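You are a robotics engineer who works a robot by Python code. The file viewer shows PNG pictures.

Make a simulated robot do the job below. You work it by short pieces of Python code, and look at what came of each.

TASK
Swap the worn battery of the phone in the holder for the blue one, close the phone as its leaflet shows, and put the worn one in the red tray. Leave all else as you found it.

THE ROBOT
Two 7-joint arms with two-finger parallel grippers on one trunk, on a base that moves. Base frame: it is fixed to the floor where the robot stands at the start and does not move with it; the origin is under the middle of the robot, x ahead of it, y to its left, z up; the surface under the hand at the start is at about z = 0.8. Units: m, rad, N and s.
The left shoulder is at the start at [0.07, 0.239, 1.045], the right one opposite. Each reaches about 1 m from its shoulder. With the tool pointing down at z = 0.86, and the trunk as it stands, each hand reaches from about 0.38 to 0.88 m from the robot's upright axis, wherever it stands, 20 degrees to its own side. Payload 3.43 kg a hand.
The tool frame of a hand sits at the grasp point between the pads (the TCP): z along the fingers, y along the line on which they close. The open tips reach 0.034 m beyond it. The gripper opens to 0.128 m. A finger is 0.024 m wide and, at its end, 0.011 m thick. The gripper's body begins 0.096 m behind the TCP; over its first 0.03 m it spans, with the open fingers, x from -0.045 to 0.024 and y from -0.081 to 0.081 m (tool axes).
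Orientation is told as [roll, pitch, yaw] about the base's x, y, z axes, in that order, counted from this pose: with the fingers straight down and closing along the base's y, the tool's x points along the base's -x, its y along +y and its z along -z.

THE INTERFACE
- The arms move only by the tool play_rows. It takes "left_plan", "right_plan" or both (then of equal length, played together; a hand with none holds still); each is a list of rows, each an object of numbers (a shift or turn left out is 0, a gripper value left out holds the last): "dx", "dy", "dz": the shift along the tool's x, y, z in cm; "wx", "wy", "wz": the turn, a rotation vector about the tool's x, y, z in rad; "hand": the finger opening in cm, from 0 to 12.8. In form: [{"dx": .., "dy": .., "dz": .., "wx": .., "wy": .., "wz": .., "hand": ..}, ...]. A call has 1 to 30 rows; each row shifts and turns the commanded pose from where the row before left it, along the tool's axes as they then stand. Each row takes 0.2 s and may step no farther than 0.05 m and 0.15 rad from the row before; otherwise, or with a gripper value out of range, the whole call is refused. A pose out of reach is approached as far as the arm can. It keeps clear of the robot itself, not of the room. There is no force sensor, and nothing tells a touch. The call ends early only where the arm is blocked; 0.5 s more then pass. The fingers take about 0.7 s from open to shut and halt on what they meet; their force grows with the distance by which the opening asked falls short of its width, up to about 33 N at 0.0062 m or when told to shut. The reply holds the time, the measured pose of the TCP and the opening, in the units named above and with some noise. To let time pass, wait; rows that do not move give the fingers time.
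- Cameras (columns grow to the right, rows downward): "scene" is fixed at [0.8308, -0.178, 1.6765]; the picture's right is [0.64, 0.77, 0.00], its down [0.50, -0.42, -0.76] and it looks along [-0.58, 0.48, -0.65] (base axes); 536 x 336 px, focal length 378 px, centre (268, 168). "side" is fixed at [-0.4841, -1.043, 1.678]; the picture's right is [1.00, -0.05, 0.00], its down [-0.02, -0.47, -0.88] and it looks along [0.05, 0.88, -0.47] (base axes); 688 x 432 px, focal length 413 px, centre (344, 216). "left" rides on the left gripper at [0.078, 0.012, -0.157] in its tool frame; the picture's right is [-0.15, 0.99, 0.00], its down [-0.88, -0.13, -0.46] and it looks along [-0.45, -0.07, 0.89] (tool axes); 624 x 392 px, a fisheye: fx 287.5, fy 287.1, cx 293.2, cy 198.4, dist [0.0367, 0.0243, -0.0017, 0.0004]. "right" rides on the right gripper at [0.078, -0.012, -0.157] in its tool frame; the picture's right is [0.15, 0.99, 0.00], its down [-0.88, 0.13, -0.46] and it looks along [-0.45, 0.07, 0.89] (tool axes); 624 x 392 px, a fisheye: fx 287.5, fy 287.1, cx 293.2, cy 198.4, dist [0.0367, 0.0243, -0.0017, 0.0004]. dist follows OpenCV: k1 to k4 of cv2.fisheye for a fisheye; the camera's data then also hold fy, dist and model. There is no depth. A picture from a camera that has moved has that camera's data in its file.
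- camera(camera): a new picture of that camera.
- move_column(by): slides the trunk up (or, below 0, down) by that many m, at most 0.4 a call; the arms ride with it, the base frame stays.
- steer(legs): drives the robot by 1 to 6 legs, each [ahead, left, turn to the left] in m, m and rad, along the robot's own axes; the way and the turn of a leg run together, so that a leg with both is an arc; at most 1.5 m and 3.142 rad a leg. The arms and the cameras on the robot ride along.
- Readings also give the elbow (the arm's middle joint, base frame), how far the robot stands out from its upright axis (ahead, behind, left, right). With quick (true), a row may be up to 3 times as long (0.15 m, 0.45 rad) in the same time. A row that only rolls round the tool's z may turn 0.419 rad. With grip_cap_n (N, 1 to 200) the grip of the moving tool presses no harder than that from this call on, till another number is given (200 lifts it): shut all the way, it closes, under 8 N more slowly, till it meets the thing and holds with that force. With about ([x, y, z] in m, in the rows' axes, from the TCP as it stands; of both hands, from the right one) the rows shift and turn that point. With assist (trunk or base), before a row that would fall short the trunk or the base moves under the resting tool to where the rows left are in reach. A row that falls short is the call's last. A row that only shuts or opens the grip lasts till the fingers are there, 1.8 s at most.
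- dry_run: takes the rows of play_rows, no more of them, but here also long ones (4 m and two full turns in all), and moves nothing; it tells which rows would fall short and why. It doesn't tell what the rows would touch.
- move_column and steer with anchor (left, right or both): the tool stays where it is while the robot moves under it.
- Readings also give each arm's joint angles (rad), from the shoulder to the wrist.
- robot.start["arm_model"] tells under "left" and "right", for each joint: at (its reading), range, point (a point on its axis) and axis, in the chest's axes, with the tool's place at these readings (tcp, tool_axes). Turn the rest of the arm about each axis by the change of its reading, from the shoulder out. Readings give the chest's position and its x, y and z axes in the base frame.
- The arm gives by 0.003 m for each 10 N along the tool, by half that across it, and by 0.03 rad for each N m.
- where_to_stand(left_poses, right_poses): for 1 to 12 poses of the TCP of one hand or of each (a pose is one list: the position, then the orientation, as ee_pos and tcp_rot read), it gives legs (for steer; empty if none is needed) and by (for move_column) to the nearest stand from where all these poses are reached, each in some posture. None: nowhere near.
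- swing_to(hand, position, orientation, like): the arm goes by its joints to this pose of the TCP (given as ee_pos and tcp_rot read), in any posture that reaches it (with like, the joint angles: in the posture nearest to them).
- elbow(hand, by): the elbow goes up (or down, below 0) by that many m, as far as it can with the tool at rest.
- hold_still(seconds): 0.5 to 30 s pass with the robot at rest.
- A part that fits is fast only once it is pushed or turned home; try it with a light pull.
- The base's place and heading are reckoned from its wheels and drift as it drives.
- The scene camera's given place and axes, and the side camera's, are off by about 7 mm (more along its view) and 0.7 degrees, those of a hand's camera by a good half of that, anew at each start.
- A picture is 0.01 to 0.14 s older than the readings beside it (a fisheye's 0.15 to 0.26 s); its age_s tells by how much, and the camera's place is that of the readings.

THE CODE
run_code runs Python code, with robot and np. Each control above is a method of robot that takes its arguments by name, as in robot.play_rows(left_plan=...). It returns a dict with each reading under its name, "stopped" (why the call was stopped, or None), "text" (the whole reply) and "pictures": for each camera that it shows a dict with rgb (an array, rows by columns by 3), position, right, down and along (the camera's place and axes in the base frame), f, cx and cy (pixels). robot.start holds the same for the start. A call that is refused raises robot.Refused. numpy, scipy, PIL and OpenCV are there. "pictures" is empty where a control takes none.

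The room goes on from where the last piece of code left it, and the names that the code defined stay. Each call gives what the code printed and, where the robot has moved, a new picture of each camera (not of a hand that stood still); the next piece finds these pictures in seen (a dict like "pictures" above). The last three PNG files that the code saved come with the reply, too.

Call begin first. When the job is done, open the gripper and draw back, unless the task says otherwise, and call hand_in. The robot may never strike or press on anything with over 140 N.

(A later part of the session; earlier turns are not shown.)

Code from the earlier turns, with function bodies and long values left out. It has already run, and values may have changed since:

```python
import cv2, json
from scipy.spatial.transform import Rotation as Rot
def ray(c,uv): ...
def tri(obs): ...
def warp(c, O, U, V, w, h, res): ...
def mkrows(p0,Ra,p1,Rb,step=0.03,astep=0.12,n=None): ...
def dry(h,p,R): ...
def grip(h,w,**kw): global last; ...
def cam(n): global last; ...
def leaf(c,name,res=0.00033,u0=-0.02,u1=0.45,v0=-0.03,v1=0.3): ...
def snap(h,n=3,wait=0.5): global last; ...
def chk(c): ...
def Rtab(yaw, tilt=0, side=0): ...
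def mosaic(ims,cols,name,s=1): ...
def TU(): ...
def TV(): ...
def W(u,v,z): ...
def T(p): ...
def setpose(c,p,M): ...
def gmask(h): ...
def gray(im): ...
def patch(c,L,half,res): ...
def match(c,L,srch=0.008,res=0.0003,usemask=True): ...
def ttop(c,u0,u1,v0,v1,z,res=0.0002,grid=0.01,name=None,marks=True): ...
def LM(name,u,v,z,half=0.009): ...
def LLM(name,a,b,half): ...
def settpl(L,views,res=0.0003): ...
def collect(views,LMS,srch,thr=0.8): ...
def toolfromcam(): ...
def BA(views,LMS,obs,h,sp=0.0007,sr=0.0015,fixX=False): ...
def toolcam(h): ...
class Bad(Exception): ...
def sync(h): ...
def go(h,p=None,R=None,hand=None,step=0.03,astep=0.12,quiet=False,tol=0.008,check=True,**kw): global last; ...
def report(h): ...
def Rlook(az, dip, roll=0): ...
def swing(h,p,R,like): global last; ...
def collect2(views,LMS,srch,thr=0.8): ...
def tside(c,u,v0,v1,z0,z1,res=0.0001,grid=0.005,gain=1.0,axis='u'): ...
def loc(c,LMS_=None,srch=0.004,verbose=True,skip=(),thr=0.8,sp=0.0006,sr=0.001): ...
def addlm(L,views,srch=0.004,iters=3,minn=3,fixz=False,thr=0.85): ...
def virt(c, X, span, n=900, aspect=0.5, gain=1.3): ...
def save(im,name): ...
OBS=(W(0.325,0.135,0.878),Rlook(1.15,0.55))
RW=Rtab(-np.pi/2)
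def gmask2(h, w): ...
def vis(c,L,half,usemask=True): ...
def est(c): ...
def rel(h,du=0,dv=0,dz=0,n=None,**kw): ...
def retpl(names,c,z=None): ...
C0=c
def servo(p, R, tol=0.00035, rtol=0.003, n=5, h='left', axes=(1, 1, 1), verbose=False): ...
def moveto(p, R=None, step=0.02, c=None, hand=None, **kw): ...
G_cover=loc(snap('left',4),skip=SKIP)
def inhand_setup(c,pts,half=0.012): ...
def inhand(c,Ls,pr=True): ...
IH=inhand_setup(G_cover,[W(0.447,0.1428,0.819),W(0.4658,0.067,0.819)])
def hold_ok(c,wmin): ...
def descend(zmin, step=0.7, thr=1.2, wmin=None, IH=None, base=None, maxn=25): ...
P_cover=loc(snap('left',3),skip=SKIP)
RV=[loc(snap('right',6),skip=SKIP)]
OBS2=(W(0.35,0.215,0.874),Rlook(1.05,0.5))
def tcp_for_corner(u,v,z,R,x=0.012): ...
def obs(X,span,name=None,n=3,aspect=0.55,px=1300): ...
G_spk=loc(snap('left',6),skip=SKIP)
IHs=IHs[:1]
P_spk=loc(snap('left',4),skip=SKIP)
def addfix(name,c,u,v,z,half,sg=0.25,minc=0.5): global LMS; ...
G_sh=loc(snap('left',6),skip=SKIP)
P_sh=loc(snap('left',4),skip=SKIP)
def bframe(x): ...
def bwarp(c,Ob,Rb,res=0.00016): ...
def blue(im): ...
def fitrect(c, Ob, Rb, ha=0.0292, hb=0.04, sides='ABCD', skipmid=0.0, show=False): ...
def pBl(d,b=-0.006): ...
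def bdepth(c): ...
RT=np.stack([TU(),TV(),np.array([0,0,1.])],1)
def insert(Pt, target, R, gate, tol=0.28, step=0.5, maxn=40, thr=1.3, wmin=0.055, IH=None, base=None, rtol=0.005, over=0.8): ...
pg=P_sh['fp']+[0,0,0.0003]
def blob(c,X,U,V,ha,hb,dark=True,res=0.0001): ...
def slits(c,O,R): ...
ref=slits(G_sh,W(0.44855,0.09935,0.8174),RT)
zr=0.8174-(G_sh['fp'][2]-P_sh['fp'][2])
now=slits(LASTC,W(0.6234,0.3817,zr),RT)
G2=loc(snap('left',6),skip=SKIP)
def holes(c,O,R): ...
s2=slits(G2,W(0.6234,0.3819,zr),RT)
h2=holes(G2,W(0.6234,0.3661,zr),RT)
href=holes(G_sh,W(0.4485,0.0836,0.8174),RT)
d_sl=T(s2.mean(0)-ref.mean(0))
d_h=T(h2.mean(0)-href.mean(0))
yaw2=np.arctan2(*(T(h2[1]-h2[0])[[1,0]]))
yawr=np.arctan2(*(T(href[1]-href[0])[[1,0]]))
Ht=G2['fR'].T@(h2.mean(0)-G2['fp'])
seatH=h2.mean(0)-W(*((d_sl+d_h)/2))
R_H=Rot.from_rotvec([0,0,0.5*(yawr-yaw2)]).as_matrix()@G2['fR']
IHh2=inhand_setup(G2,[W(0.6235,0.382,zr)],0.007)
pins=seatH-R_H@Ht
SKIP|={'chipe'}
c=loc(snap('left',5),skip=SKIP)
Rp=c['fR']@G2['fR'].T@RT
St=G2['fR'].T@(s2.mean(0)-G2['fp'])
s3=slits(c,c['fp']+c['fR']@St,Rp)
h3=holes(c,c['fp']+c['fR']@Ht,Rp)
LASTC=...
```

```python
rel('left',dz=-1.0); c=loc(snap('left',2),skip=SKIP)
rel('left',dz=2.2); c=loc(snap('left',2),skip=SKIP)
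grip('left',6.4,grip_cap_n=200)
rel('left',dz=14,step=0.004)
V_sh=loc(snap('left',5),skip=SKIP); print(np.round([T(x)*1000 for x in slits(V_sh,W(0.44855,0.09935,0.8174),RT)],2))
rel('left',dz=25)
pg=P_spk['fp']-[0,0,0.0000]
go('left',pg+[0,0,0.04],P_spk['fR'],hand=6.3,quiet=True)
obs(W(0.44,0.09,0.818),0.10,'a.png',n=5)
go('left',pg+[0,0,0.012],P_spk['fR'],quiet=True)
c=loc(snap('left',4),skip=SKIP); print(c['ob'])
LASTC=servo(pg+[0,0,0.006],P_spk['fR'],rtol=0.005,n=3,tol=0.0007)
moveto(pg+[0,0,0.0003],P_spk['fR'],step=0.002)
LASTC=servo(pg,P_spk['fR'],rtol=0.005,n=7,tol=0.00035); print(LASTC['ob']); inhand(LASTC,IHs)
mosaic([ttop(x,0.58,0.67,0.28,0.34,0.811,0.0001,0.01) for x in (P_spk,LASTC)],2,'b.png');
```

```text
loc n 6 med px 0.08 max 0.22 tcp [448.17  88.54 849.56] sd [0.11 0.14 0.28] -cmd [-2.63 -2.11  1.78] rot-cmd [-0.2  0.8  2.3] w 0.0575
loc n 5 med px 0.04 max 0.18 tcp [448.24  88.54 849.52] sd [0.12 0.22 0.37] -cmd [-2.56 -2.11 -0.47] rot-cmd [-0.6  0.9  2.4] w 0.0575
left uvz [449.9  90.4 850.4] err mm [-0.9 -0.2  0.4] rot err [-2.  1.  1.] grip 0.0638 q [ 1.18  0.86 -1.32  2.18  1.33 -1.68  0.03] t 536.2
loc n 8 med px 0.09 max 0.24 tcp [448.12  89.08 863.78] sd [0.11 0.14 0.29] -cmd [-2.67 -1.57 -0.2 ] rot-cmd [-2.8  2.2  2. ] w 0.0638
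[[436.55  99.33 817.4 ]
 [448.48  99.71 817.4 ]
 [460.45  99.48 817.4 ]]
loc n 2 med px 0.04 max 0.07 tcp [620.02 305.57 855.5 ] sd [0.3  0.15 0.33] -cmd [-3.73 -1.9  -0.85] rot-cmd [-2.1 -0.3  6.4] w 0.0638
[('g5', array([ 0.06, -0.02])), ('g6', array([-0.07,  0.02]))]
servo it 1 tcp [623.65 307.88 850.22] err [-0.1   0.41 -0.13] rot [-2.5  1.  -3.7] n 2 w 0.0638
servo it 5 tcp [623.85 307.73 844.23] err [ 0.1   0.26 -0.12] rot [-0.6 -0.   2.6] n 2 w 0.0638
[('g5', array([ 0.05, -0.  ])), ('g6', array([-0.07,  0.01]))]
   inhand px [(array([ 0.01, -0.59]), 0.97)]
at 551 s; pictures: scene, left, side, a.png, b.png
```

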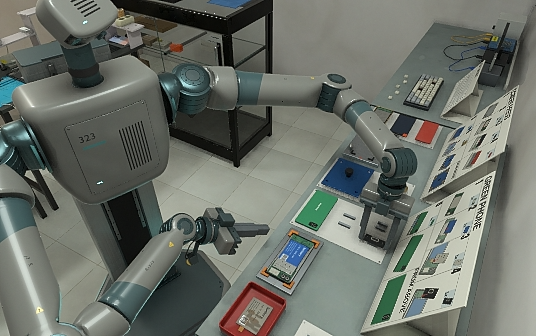

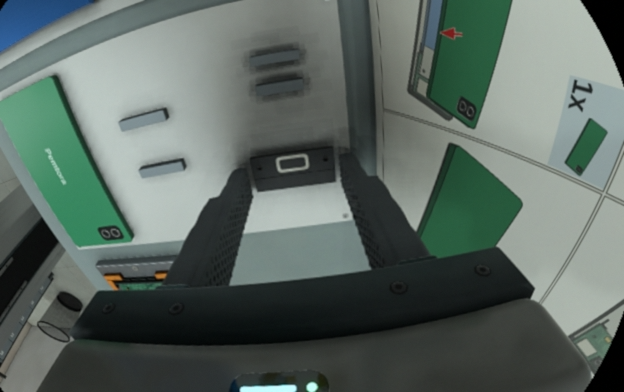

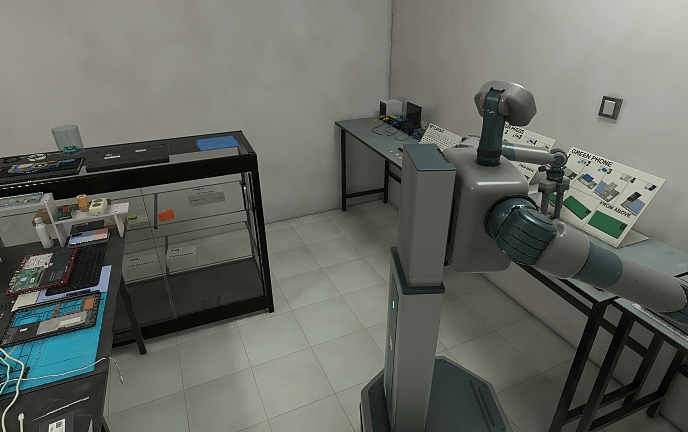

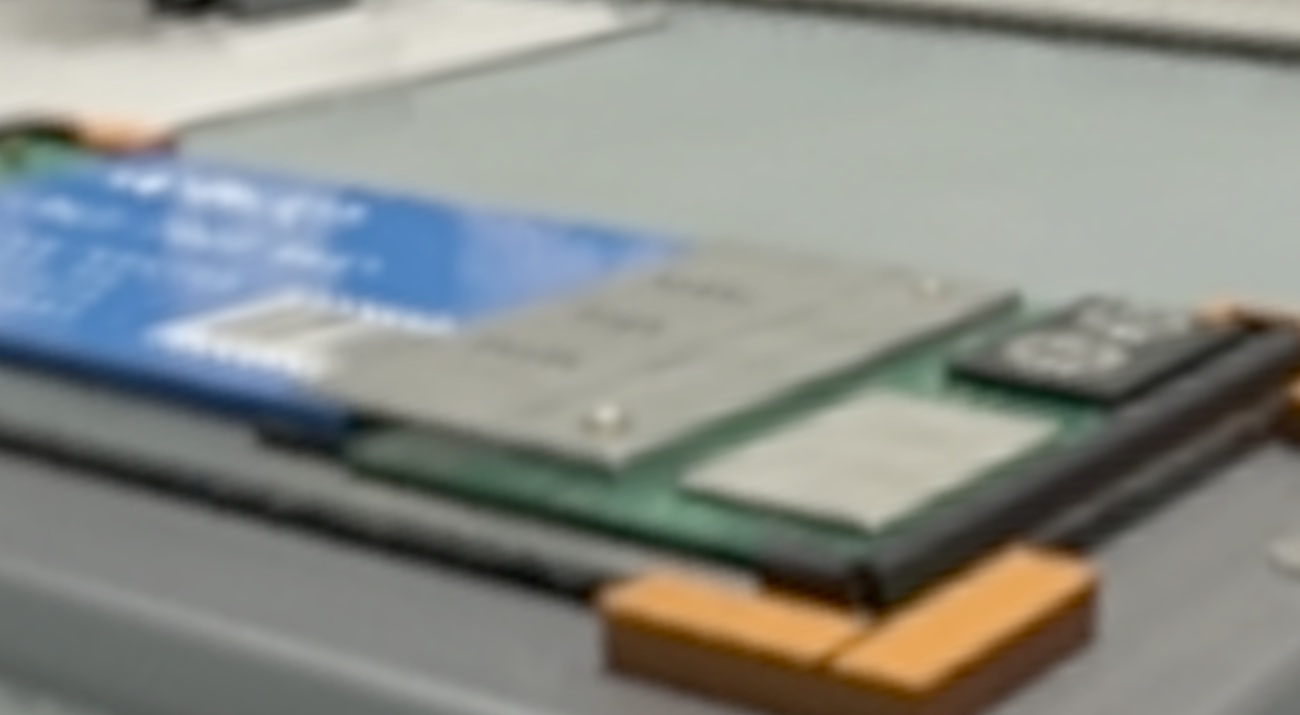

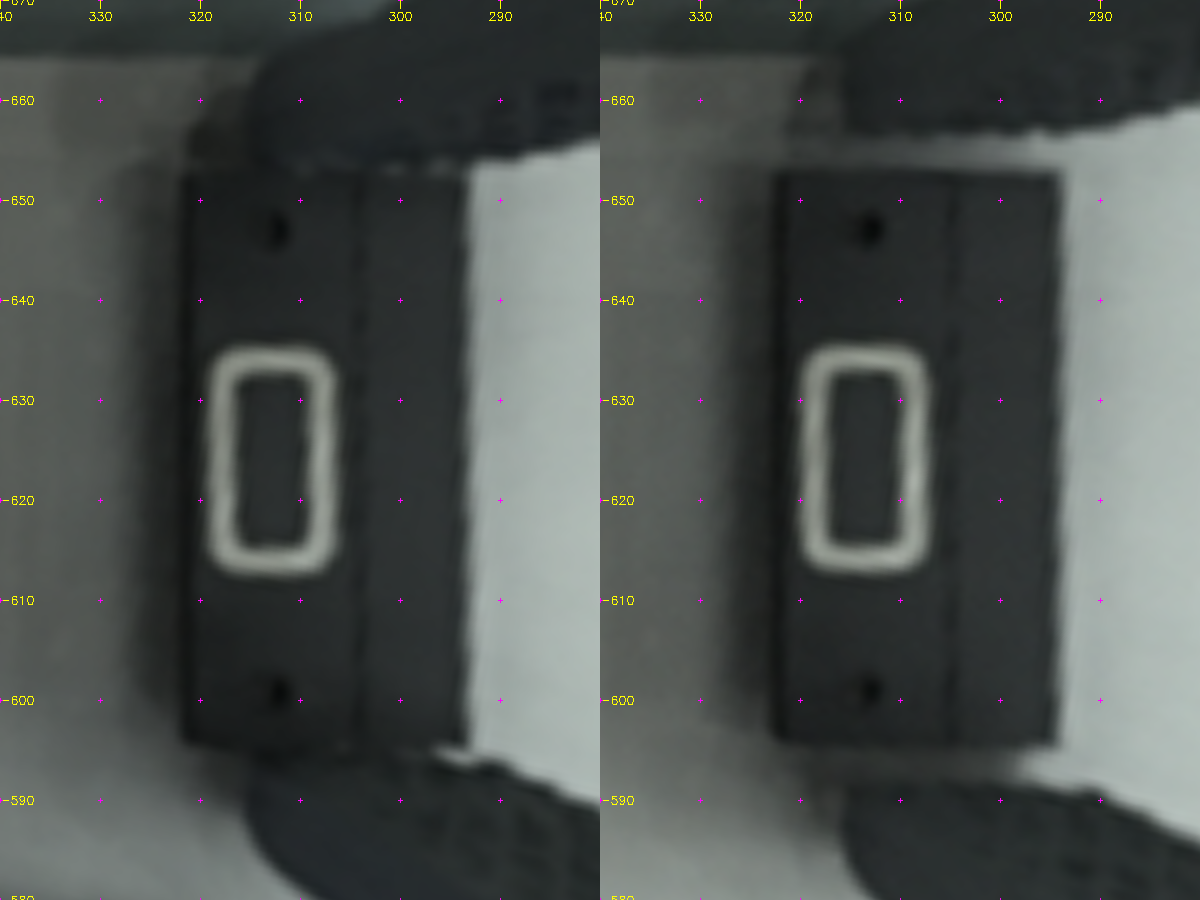

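```python
addfix('cvl',P_spk,0.4460,0.2712,0.8097,0.012,minc=0.5); addfix('A1c',P_spk,0.6592,0.2538,0.802,0.006,minc=0.5); addfix('rp',P_spk,0.624,0.375,0.8095,0.02,minc=0.8); addfix('cvt',P_spk,0.4275,0.3475,0.8097,0.014,minc=0.5)
pg=P_spk['fp']+[0,0,0.0001]
LASTC=servo(pg,P_spk['fR'],rtol=0.005,n=7,tol=0.00035); print(LASTC['ob']); inhand(LASTC,IHs)
```

```text
servo it 1 tcp [623.71 307.76 844.47] err [-0.04  0.29  0.02] rot [-0.8  1.   3.6] n 5 w 0.0638
[('g5', array([ 0.13, -0.06])), ('g6', array([-0.14, -0.06])), ('cvl', array([-0.03,  0.09])), ('rp', array([-0.  ,  0.12])), ('cvt', array([-0.03,  0.07]))]
   inhand px [(array([ 0.02, -0.49]), 0.98)]
at 552 s; pictures: scene, side
```

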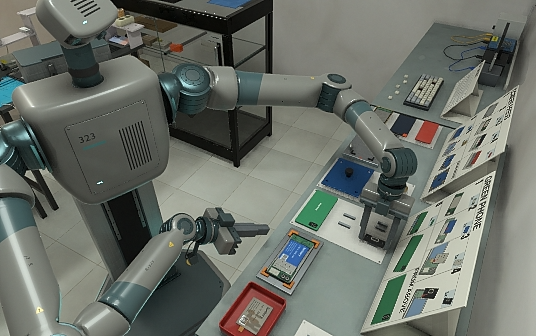

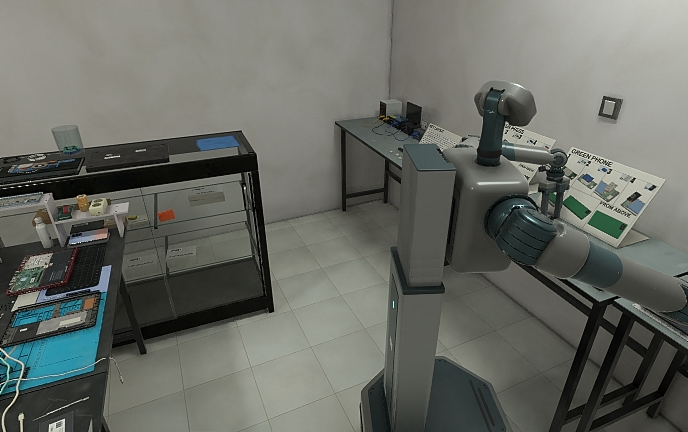

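```python
grip('left',0,grip_cap_n=15)
G3=loc(snap('left',6),skip=SKIP); hold_ok(G3,0.055); inhand(G3,IHs)
zs=0.8172-(G_spk['fp'][2]-P_spk['fp'][2])
def findon(c,cref,Xref,half,Xguess,R=RT,srch=0.003):
    L=dict(X=Xref,U=TU(),V=TV(),half=half); tp=gray(patch(cref,L,half,0.0003))
    L2=dict(X=Xguess,U=R[:,0],V=R[:,1],half=half,tpl=tp); m=match(c,L2,srch,usemask=False)
    d=ray(c,m[0]); n=R[:,2]; return c['position']+d*((Xguess-c['position'])@n)/(d@n),m[1]
Xr=W(0.4487,0.197,0.8172); dS=P_spk['fp']-G_spk['fp']
X3,q=findon(G3,G_spk,Xr,0.0125,Xr+dS); print(np.round(T(X3)*1000,2),q,np.round(T(Xr+dS)*1000,2))
Kt=G3['fR'].T@(X3-G3['fp']); print(Kt*1000,G_spk['fR'].T@(Xr-G_spk['fp'])*1000)
dyaw=Rot.from_matrix(G_spk['fR']@G3['fR'].T).as_rotvec()[2]
R_K=Rot.from_rotvec([0,0,dyaw]).as_matrix()@G3['fR']; print(np.round(T(Rot.from_matrix(R_K@G_spk['fR'].T).as_rotvec())*1000,1))
IHs2=inhand_setup(G3,[X3],0.0125)
for d in [(0,0,3),(0,0,14),(-70,-50,0),(-105,-66,0)]:
    rel('left',*d,step=0.008 if d[2]==0 else 0.003)
    c=loc(snap('left',2),skip=SKIP); inhand(c,IHs2); hold_ok(c,0.055)
LASTC=c
go('right',*OBS2,quiet=True)
pins=Xr-R_K@Kt; print('pins',T(pins)*1000)
SKIP={'k3','k4','A3','A4','ring','bar','sb1','sb2','qr','bq','bt','bu','lc3','chipe','pgA','pgB','k1b','k2b'}
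moveto(pins+[0,0,0.006],R_K,step=0.003)
LASTC=servo(pins+[0,0,0.005],R_K,rtol=0.004,n=4,tol=0.0005); print(LASTC['ob'])
CR=loc(snap('right',5),skip={'k1','k2','k3','k4','ring','A3','slit','bar','qr','sb1','sb2'}); obs(W(0.435,0.19,0.818),0.10,'a.png');
```

```text
left uvz [624.  309.2 844.6] err mm [-2.5  0.9 -0.7] rot err [-0. -3.  5.] grip 0.0578 q [ 1.09  1.19 -1.16  1.63  1.49 -1.44 -0.84] t 553.6
loc n 5 med px 0.08 max 0.25 tcp [623.46 307.23 844.54] sd [0.15 0.08 0.16] -cmd [-2.96 -1.05 -0.79] rot-cmd [-1.2 -1.5  6.2] w 0.0578
   inhand px [(array([-0.11, -0.99]), 0.98)]
[623.83 313.36 810.99] 0.9784232974052429 [623.95 312.8  810.99]
[10.81110705  0.22568109 32.34943215] [10.11813607  0.19389365 32.23289707]
[ 4.2 -4.7  0. ]
loc n 5 med px 0.06 max 0.30 tcp [623.17 308.25 848.13] sd [0.16 0.09 0.17] -cmd [-3.25 -0.03 -0.2 ] rot-cmd [-1.1 -1.4  6.8] w 0.0578
   inhand px [(array([-0.01, -0.01]), 1.0)]
loc n 5 med px 0.07 max 0.14 tcp [623.66 307.86 862.19] sd [0.14 0.08 0.15] -cmd [-2.76 -0.42 -0.14] rot-cmd [-0.9 -2.   6.8] w 0.0578
   inhand px [(array([-0.01, -0.01]), 1.0)]
loc n 8 med px 0.14 max 0.25 tcp [553.37 258.47 861.77] sd [0.14 0.1  0.13] -cmd [-3.05  0.19 -0.57] rot-cmd [-4.5  6.2 -1.6] w 0.0578
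   inhand px [(array([0.01, 0.05]), 0.97)]
loc n 4 med px 0.10 max 0.15 tcp [450.52 191.5  862.44] sd [0.33 0.23 0.33] -cmd [-0.9  -0.78  0.11] rot-cmd [-4.5  5.2 -2.9] w 0.0578
   inhand px [(array([ 0.01, -0.02]), 0.98)]
pins [448.31281799 190.86751445 850.75084856]
servo it 4 tcp [448.69 191.04 855.91] err [0.38 0.17 0.16] rot [ 0.1  0.1 -2.1] n 6 w 0.0578
[('A1', array([ 0.01, -0.27])), ('lc1', array([-0.35, -0.03])), ('k1', array([0.01, 0.07])), ('k2', array([ 0.04, -0.12])), ('g1', array([0.08, 0.15])), ('slit', array([-0.03,  0.09]))]
loc n 8 med px 0.15 max 0.40 tcp [350.05 213.35 874.29] sd [0.58 0.47 0.42] -cmd [ 0.05 -1.65  0.29] rot-cmd [-1.8 -2.7 -0.1] w 0.0
at 573 s; pictures: scene, right, left, side, a.png
```

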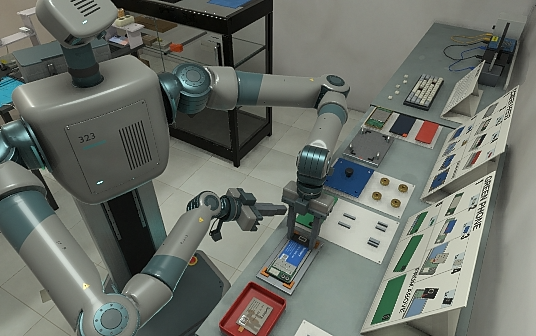

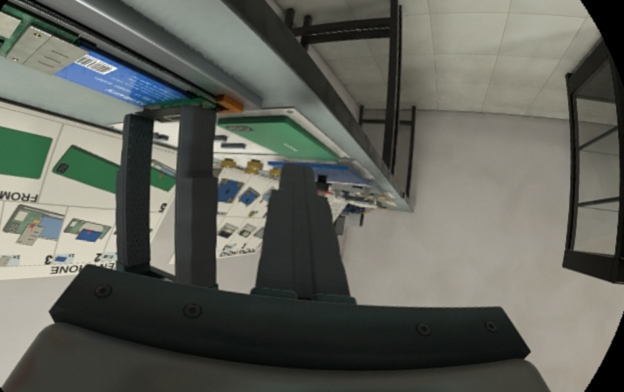

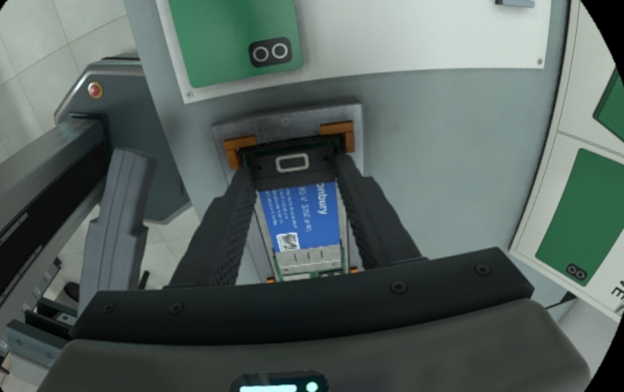

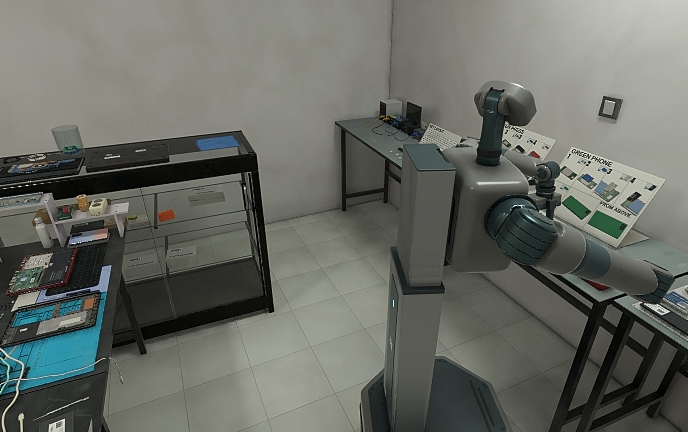

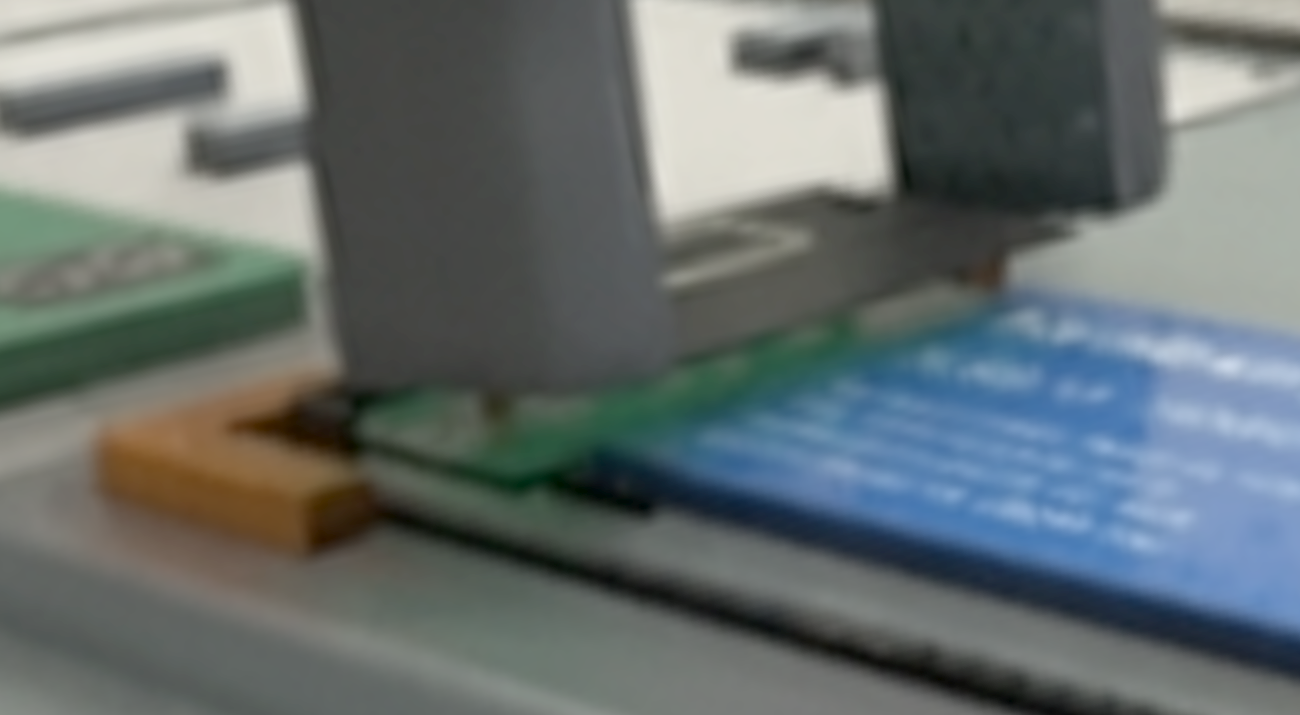

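```python
LASTC=insert(Kt,Xr,R_K,gate=2.9,tol=0.36,IH=IHs2)
obs(W(0.435,0.19,0.818),0.10,'a.png')
mosaic([ttop(x,0.41,0.487,0.16,0.22,0.8172,0.0001,0.01) for x in(G_spk,LASTC)],2,'b.png')
```

```text
0 err [0.25 0.12 5.13] rot [ 0.1  0.3 -2.1] lag 0.00 n 6 [ 0.01 -0.03]
1 err [-0.85  0.48  5.05] rot [ 0.5  0.8 -1.9] lag 0.21 n 6 [ 0.01 -0.03]
2 err [-0.02 -0.3   3.8 ] rot [ 0.4  0.5 -2.4] lag -0.34 n 6 [ 0.01 -0.03]
3 err [ 0.24 -0.27  3.61] rot [ 0.5  0.6 -2.2] lag -0.01 n 6 [ 0.01 -0.04]
4 err [ 0.22 -0.31  3.59] rot [ 0.5  0.5 -2.3] lag 0.45 n 6 [ 0.01 -0.03]
5 err [0.03 0.56 2.62] rot [ 0.3  1.2 -2.3] lag -0.01 n 6 [ 0.02 -0.03]
6 err [-0.01  0.56  2.59] rot [ 0.3  1.3 -2.3] lag -0.05 n 6 [ 0.01 -0.03]
7 err [-0.    0.56  2.59] rot [ 0.3  1.2 -2.3] lag -0.04 n 6 [ 0.02 -0.02]
8 err [0.01 0.54 2.6 ] rot [ 0.2  1.3 -2.3] lag -0.03 n 6 [ 0.02 -0.03]
9 err [ 0.63 -0.3   2.21] rot [ 0.7  0.5 -2.1] lag -0.43 n 6 [ 0.01 -0.03]
10 err [ 0.39 -0.57  2.28] rot [ 1.2 -0.6 -1.4] lag -0.36 n 6 [ 0.02 -0.04]
11 err [ 0.09 -0.64  2.24] rot [ 1.2 -0.1 -1.6] lag -0.40 n 6 [ 0.01 -0.04]
12 err [-0.14  0.16  2.12] rot [ 0.6  0.5 -2.7] lag -0.52 n 6 [ 0.02 -0.03]
13 err [-0.11  0.25  2.09] rot [ 0.6  0.4 -2.5] lag -0.05 n 6 [ 0.02 -0.03]
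14 err [0.2 0.2 0.9] rot [ 0.5  0.1 -2.3] lag -0.73 n 6 [ 0.02 -0.02]
15 err [0.15 0.2  0.86] rot [ 0.5  0.1 -2.3] lag -0.27 n 6 [ 0.02 -0.02]
16 err [-0.32 -0.21  0.81] rot [ 2.3  0.2 -2. ] lag 0.16 n 6 [ 0.02 -0.03]
17 err [-0.12 -0.29 -0.15] rot [ 1.2  1.  -2.5] lag -0.29 n 6 [ 0.02 -0.02]
18 err [-0.11 -0.25 -0.1 ] rot [ 0.4  1.3 -2.6] lag 0.27 n 6 [ 0.02 -0.01]
19 err [-0.11 -0.25 -0.1 ] rot [ 0.4  1.3 -2.5] lag 0.76 n 6 [ 0.02 -0.01]
20 err [-0.3   0.14 -0.17] rot [-1.8  0.6 -2.2] lag 1.21 n 6 [ 0.02 -0.  ]
21 err [ 0.08 -0.04 -0.04] rot [-1.7 -0.3 -2. ] lag 1.84 n 6 [ 0.04 -0.04]
at 591 s; pictures: scene, left, side, a.png, b.png
```

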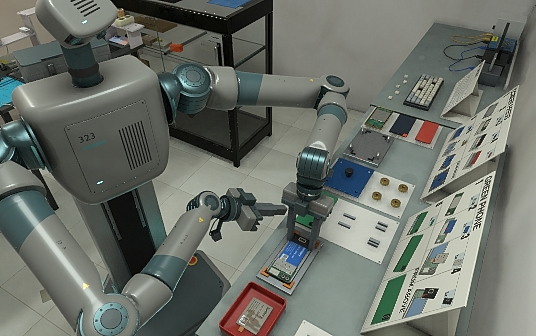

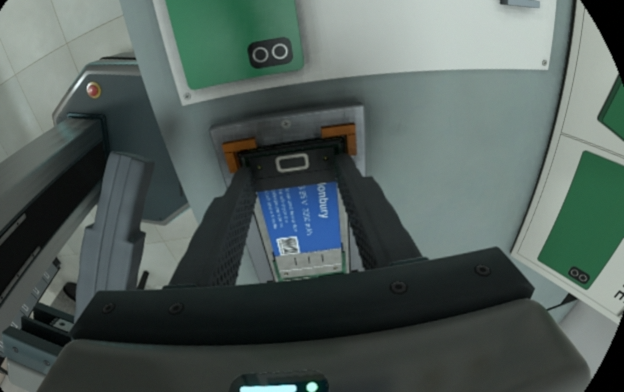

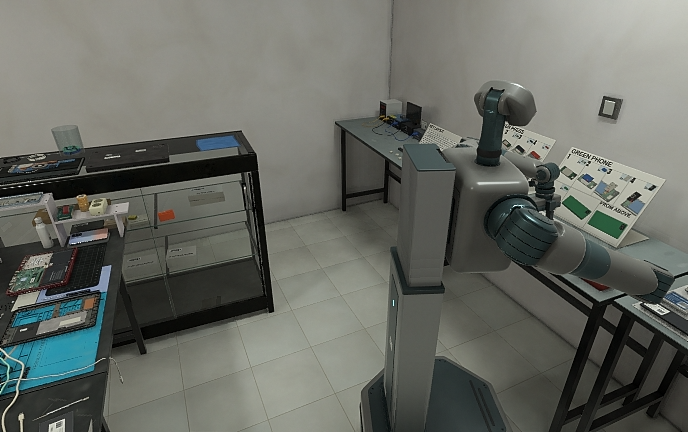

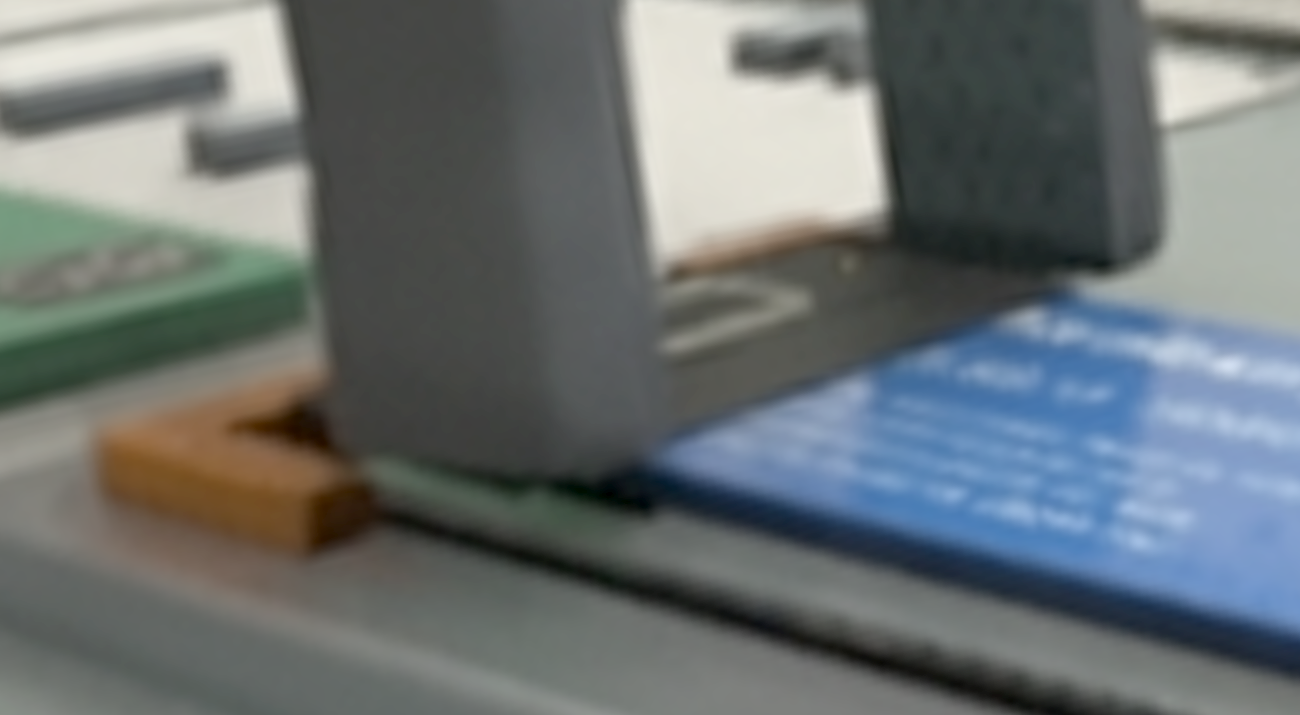

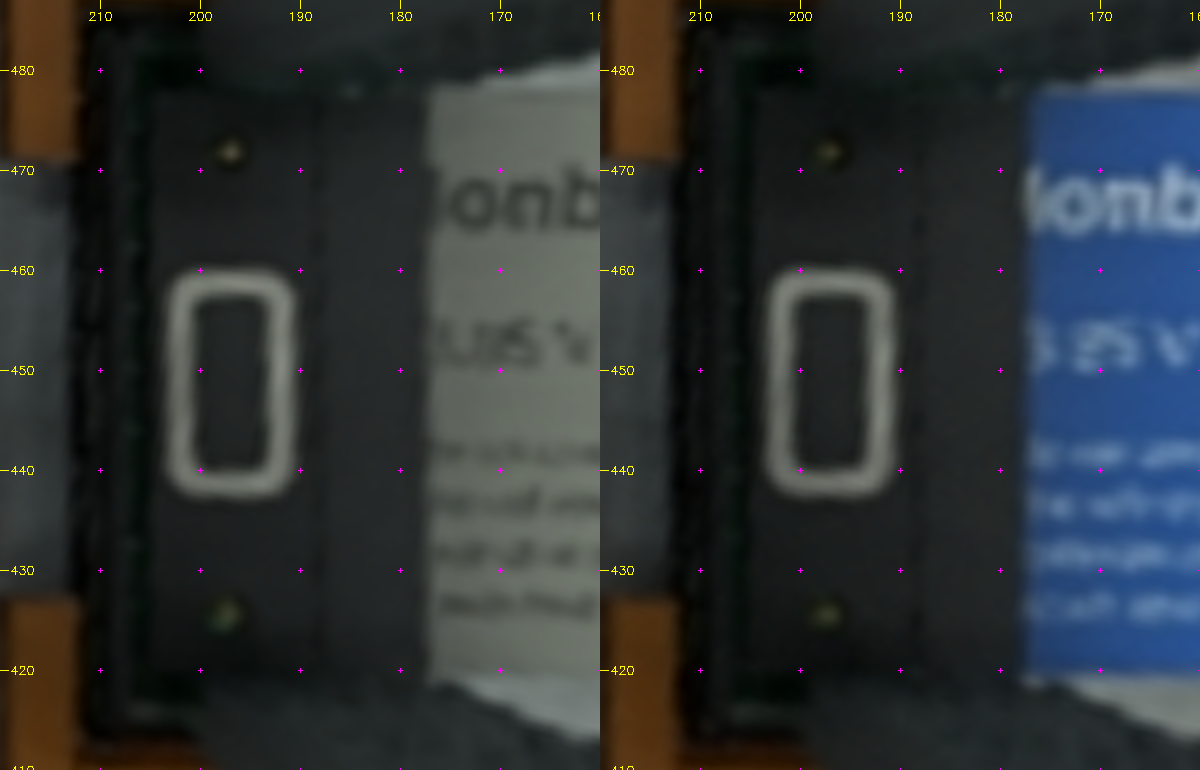

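```python
rel('left',dz=1.7); c=loc(snap('left',2),skip=SKIP)
grip('left',6.4,grip_cap_n=200)
rel('left',dz=14,step=0.004); rel('left',dz=25)
go('left',W(0.449,0.10,0.875),RW,hand=12.8,quiet=True); V_all=loc(snap('left',5),skip=SKIP|{'k1','k2'})
go('left',W(0.50,0.25,0.94),RW,quiet=True)
go('left',W(0.53,0.40,0.97),RW,quiet=True)
go('right',W(0.36,0.135,0.90),Rlook(0.9,0.5),hand=12.8,quiet=True)
RV2=[]
for p,R in [(W(0.47,0.135,0.882),Rlook(0.35,0.42)),(W(0.47,0.22,0.882),Rlook(0.35,0.42))]:
    go('right',p,R,quiet=True); RV2.append(loc(snap('right',6),skip={'k1','k2','k3','k4','ring','A3','A4','slit','bar','qr','sb1','sb2'}))
mosaic([tside(RV[1],0.4196,0.055,0.135,0.808,0.823,0.00006,0.002,1.8),tside(RV2[0],0.4196,0.055,0.135,0.808,0.823,0.00006,0.002,1.8),tside(RV[2],0.4198,0.14,0.22,0.808,0.823,0.00006,0.002,2.0),tside(RV2[1],0.4198,0.14,0.22,0.808,0.823,0.00006,0.002,2.0)],1,'a.png')
ttop(V_all,0.40,0.497,0.045,0.22,0.817,0.000125,0.01,'b.png')
go('right',W(0.36,0.15,0.90),Rlook(0.9,0.5),quiet=True)
go('right',*OBS,hand=0,quiet=True)
```

```text
loc n 6 med px 0.07 max 0.38 tcp [448.39 190.84 850.6 ] sd [0.11 0.14 0.21] -cmd [-1.15 -1.02 -0.03] rot-cmd [-2.   3.8  0.5] w 0.0578
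left uvz [449.3 192.3 850.4] err mm [-0.3  0.4 -0.2] rot err [-2.  6.  2.] grip 0.0637 q [ 1.02  1.2  -1.19  2.26  1.36 -1.44 -0.22] t 593.0
loc n 9 med px 0.07 max 0.22 tcp [447.    98.52 874.14] sd [0.1  0.14 0.31] -cmd [-2.   -1.48 -0.86] rot-cmd [-3.5  2.5  3.1] w 0.1278
loc n 13 med px 0.15 max 0.47 tcp [471.21 134.22 882.96] sd [0.37 0.3  0.28] -cmd [ 1.21 -0.78  0.96] rot-cmd [-3.6  2.3  4.1] w 0.1278
loc n 10 med px 0.09 max 0.45 tcp [467.51 218.77 882.62] sd [0.32 0.29 0.26] -cmd [-2.49 -1.23  0.62] rot-cmd [-2.7  1.4  3.6] w 0.1278
at 609 s; pictures: scene, right, left, side, a.png, b.png
```

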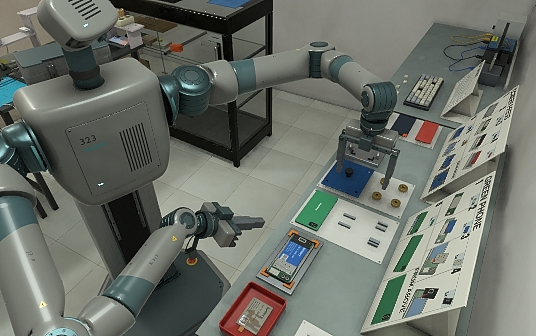

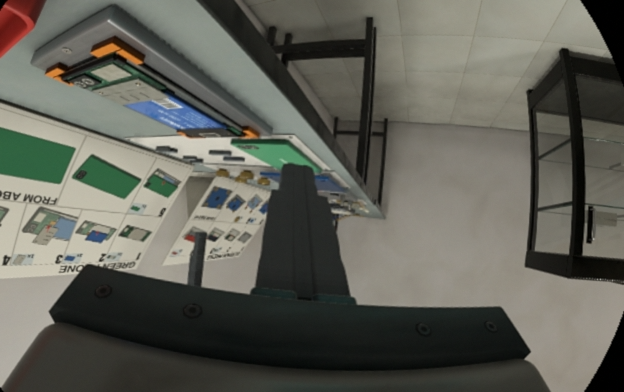

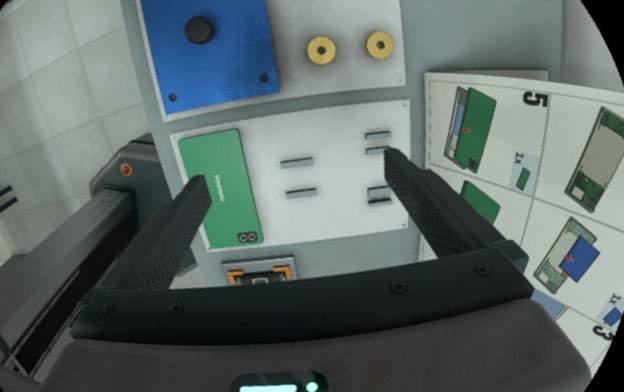

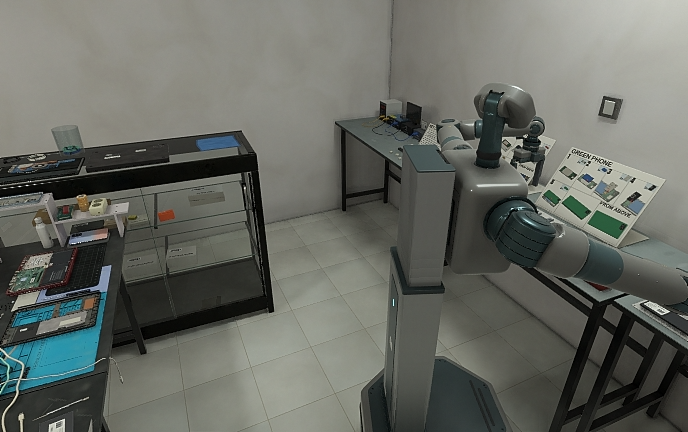

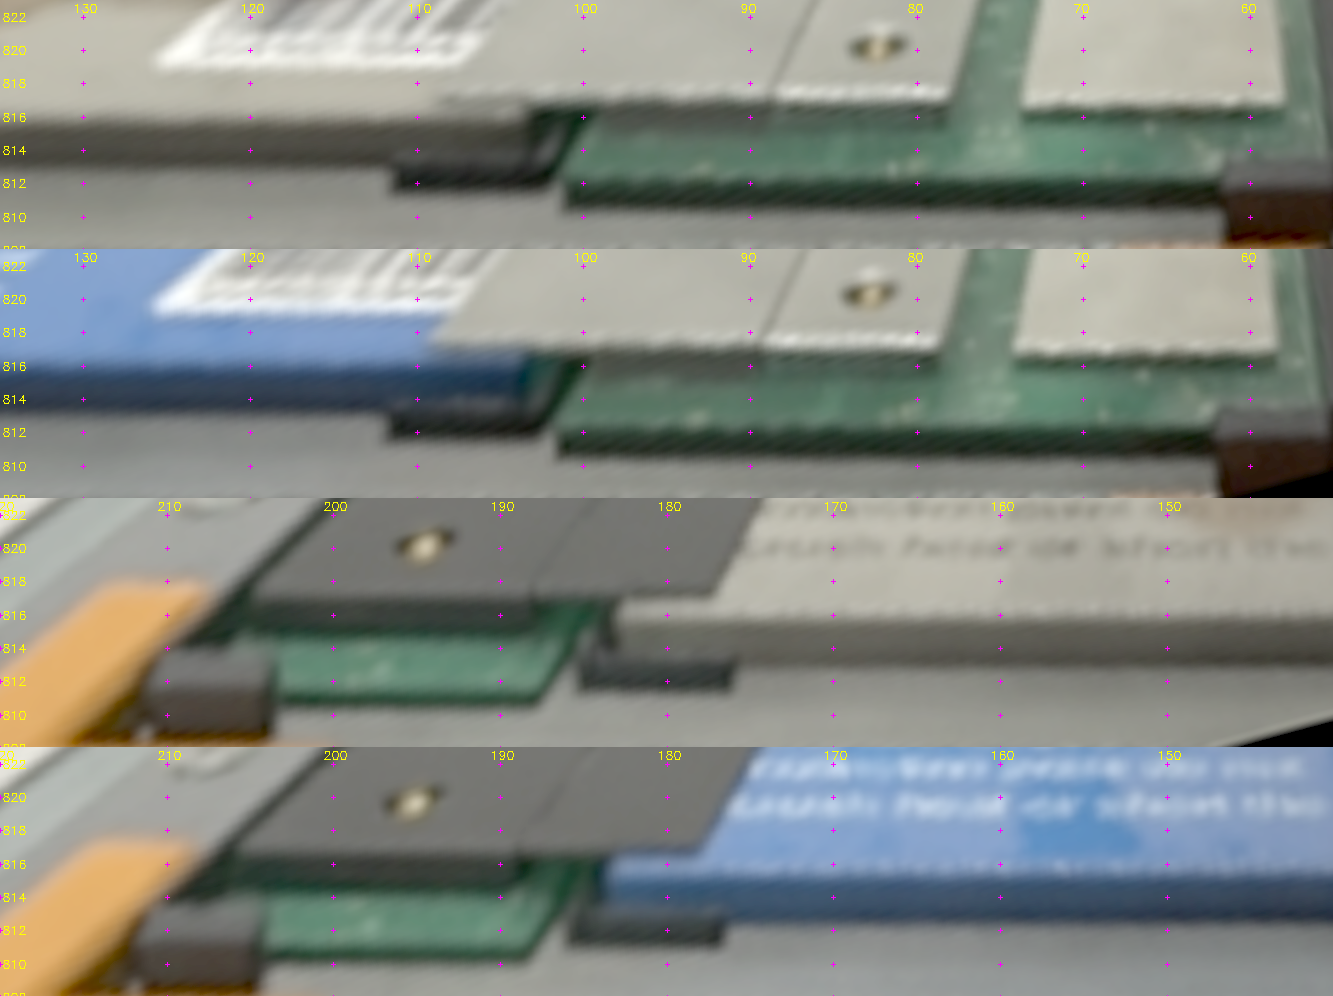

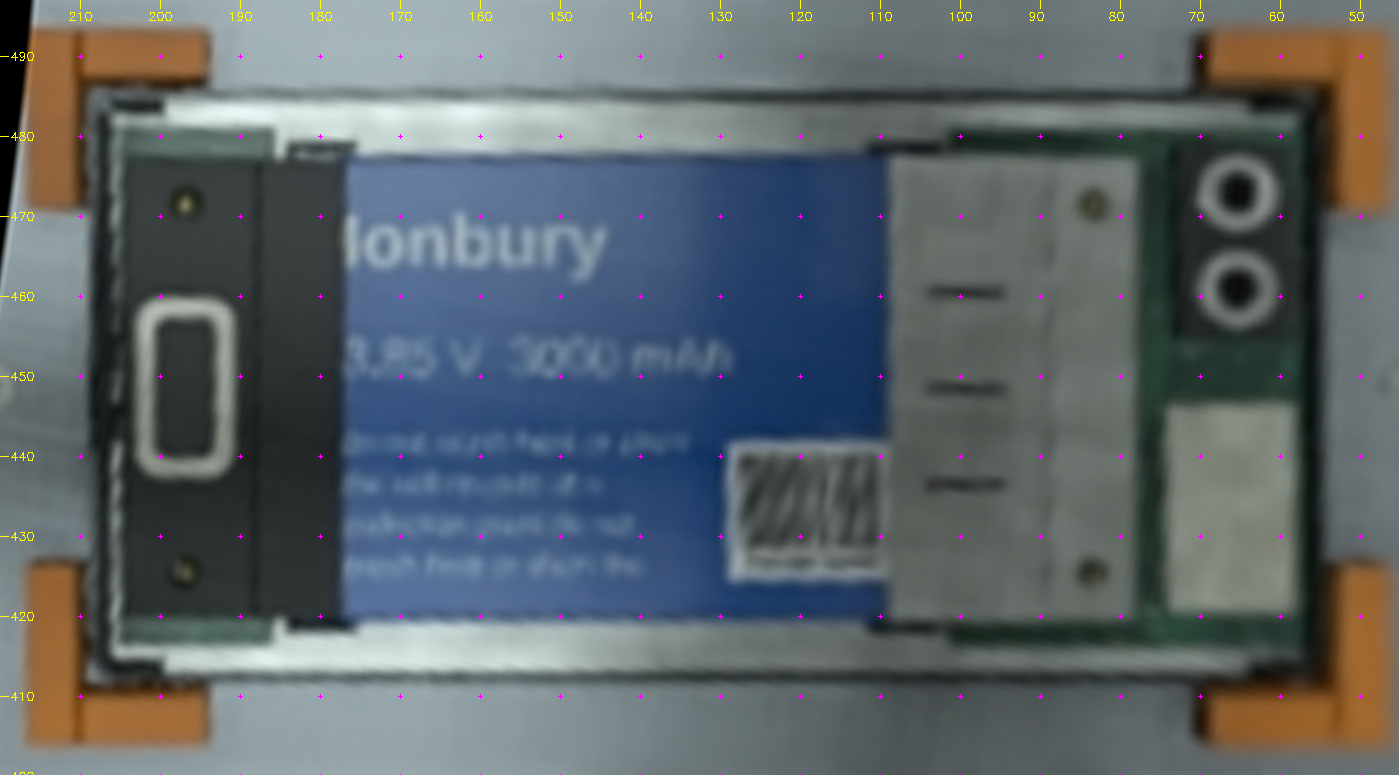

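```python
SKIP={'k1','k2','k3','k4','A3','A4','ring','bar','sb1','sb2','qr','bq','bt','bu','chipe','pgA','pgB','slit','cvl','cvt','cm','lensA','chipc','chipd','bl1','bl2','bl3','rp'}
addfix('rq1',P_cover,0.624,0.375,0.8095,0.02,minc=0.6); addfix('rq2',P_cover,0.624,0.305,0.8095,0.02,minc=0.6)
pg=P_cover['fp']+[0,0,0.0002]
go('left',pg+[0,0,0.05],P_cover['fR'],hand=8.4,quiet=True)
go('left',pg+[0,0,0.016],P_cover['fR'],quiet=True)
LASTC=servo(pg+[0,0,0.012],P_cover['fR'],rtol=0.005,n=3,tol=0.0007); print(LASTC['ob'])
moveto(pg+[0,0,0.0006],P_cover['fR'],step=0.003)
LASTC=servo(pg,P_cover['fR'],rtol=0.005,n=6,tol=0.0004); print(LASTC['ob']); inhand(LASTC,IH)
grip('left',0,grip_cap_n=20)
G4=loc(snap('left',6),skip=SKIP); hold_ok(G4,0.07); inhand(G4,IH)
zc=0.8191-(G_cover['fp'][2]-P_cover['fp'][2])
refs=[(W(0.4472,0.1424,0.8191),0.014),(W(0.4665,0.0660,0.8191),0.0115)]
dC=P_cover['fp']-G_cover['fp']
got=[findon(G4,C0,X,hf,X+dC) for X,hf in refs]
for (X,hf),(Y,q) in zip(refs,got): print(np.round(T(Y-X)*1000,2),q)
chk2=[findon(G_cover,C0,X,hf,X) for X,hf in refs]
for (X,hf),(Y,q) in zip(refs,chk2): print('second grasp vs original',np.round(T(Y-X)*1000,2),q)
```

```text
servo it 1 tcp [428.88 336.09 849.21] err [ 0.57 -0.05 -0.18] rot [-1.5  1.8  1.4] n 6 w 0.0843
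[('A1', array([-0.09, -0.  ])), ('A2', array([ 0.05, -0.16])), ('C2', array([0.05, 0.02])), ('g4', array([-0.03,  0.14])), ('rq1', array([-0.09,  0.03])), ('rq2', array([-0.02,  0.02]))]
servo it 0 tcp [428.17 336.28 837.58] err [-0.14  0.14  0.19] rot [-1.3  1.6  1.2] n 6 w 0.0843
[('A1', array([-0.03, -0.09])), ('A2', array([ 0.  , -0.22])), ('C2', array([0.06, 0.06])), ('g4', array([-0.02,  0.03])), ('rq1', array([-0.01,  0.1 ])), ('rq2', array([0.03, 0.06]))]
   inhand px [(array([ 0.07, -0.33]), 0.91), (array([-0.13, -0.5 ]), 0.98)]
left uvz [428.2 336.6 839.5] err mm [-1.6  0.5  0.7] rot err [-2. -0.  2.] grip 0.0755 q [ 0.93  1.5  -1.2   2.27  1.36 -1.39 -0.46] t 616.1
loc n 6 med px 0.07 max 0.18 tcp [428.22 335.75 837.69] sd [0.14 0.11 0.21] -cmd [-1.57 -0.37 -1.15] rot-cmd [-1.1 -0.3  2.8] w 0.0755
   inhand px [(array([ 0.01, -0.02]), 0.92), (array([-0.11,  0.07]), 0.99)]
[-20.07 204.64  -9.43] 0.8481070399284363
[-20.02 204.29  -9.43] 0.9723843336105347
second grasp vs original [0.01 0.02 0.  ] 0.975486159324646
second grasp vs original [-0.   -0.02  0.  ] 0.9796377420425415
at 617 s; pictures: scene, left, side
```

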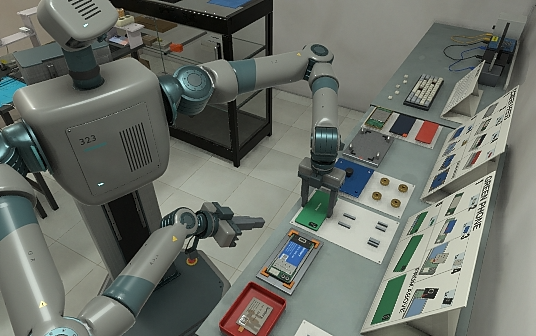

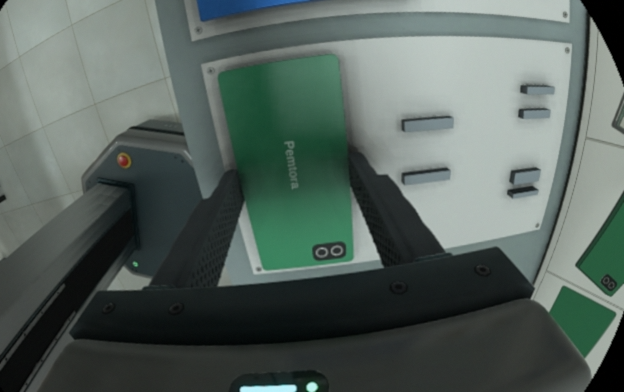

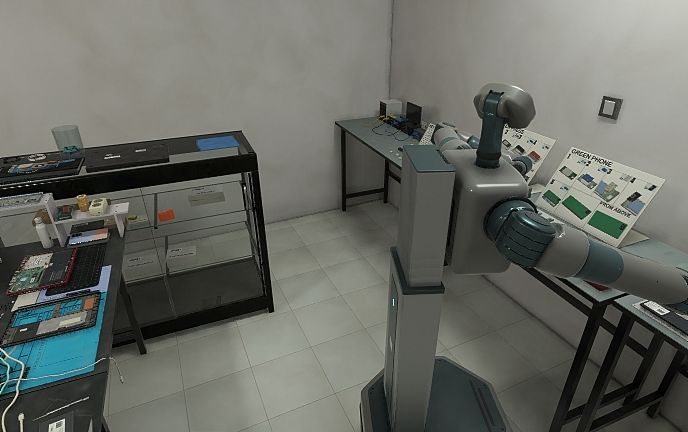

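```python
seatC=W(0.4486,0.1315,0.8191)
Ct=G4['fR'].T@(seatC+W(-0.02005,0.20445,-0.00943)-G4['fp'])
dyaw=Rot.from_matrix(G_cover['fR']@G4['fR'].T).as_rotvec()[2]
R_C=Rot.from_rotvec([0,0,dyaw]).as_matrix()@G4['fR']; pins=seatC-R_C@Ct; print(T(pins)*1000,np.round(T(Rot.from_matrix(R_C@G_cover['fR'].T).as_rotvec())*1000,1))
IH4=inhand_setup(G4,[got[1][0]],0.0115)
for d in [(0,0,3),(0,0,8),(0,0,14),(10,-50,0),(10,-60,0),(0,-50,0),(0,-44,0)]:
    rel('left',*d,step=0.008 if d[2]==0 else 0.003)
    c=loc(snap('left',2),skip=SKIP); inhand(c,IH4); hold_ok(c,0.07)
LASTC=c
moveto(pins+[0,0,0.010],R_C,step=0.003)
LASTC=servo(pins+[0,0,0.009],R_C,rtol=0.003,n=5,tol=0.0005); print(LASTC['ob'])
CR=loc(snap('right',5),skip={'k1','k2','k3','k4','ring','A3','slit','bar','qr','sb1','sb2','cm','lensA','chipc','chipd','chipe','bl1','bl2','bl3'}); obs(W(0.44,0.125,0.82),0.18,'a.png',aspect=0.45);
```

```text
[448.26541987 131.2966573  847.12488359] [ 0.2 -2.2  0. ]
loc n 6 med px 0.06 max 0.17 tcp [428.63 335.67 840.8 ] sd [0.15 0.11 0.2 ] -cmd [-1.16 -0.44 -1.04] rot-cmd [-0.5 -0.1  2.6] w 0.0755
   inhand px [(array([0., 0.]), 1.0)]
loc n 6 med px 0.09 max 0.18 tcp [428.6  335.44 849.64] sd [0.15 0.13 0.21] -cmd [-1.19 -0.68 -0.2 ] rot-cmd [-1.1 -0.6  2.8] w 0.0755
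   inhand px [(array([-0.,  0.]), 1.0)]
loc n 7 med px 0.09 max 0.33 tcp [429.53 335.58 863.54] sd [0.24 0.24 0.31] -cmd [-0.26 -0.53 -0.3 ] rot-cmd [0.1 0.2 2.2] w 0.0755
   inhand px [(array([ 0., -0.]), 1.0)]
loc n 5 med px 0.12 max 0.47 tcp [437.03 287.25 864.66] sd [0.55 0.3  0.57] -cmd [-2.76  1.13  0.81] rot-cmd [-1.7  0.2  1.7] w 0.0755
   inhand px [(array([-0.  , -0.02]), 1.0)]
loc n 3 med px 0.06 max 0.16 tcp [448.34 226.03 863.62] sd [0.47 0.27 0.42] -cmd [-1.45 -0.08 -0.22] rot-cmd [-1.1 -0.6  2. ] w 0.0755
   inhand px [(array([ 0.  , -0.02]), 1.0)]
loc n 4 med px 0.08 max 0.29 tcp [447.46 175.94 864.2 ] sd [0.38 0.26 0.39] -cmd [-2.32 -0.18  0.36] rot-cmd [-0.4  0.3  2.6] w 0.0755
   inhand px [(array([ 0.  , -0.02]), 1.0)]
loc n 4 med px 0.11 max 0.27 tcp [448.53 131.82 863.29] sd [0.17 0.13 0.32] -cmd [-1.26 -0.29 -0.55] rot-cmd [-1.2  0.5  3.8] w 0.0755
   inhand px [(array([ 0.01, -0.02]), 1.0)]
servo it 5 tcp [448.24 131.7  855.9 ] err [-0.02  0.41 -0.22] rot [-5.1  2.2 -5.1] n 4 w 0.0755
[('g2', array([0.1, 0.1])), ('g8', array([-0.09, -0.24])), ('k1b', array([-0.15, -0.03])), ('k2b', array([0.12, 0.1 ]))]
loc n 11 med px 0.10 max 0.32 tcp [324.91 133.92 880.03] sd [0.47 0.45 0.35] -cmd [-0.09 -1.08  2.03] rot-cmd [ 2.  -2.3  1.4] w 0.0
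at 638 s; pictures: scene, left, side, a.png
```

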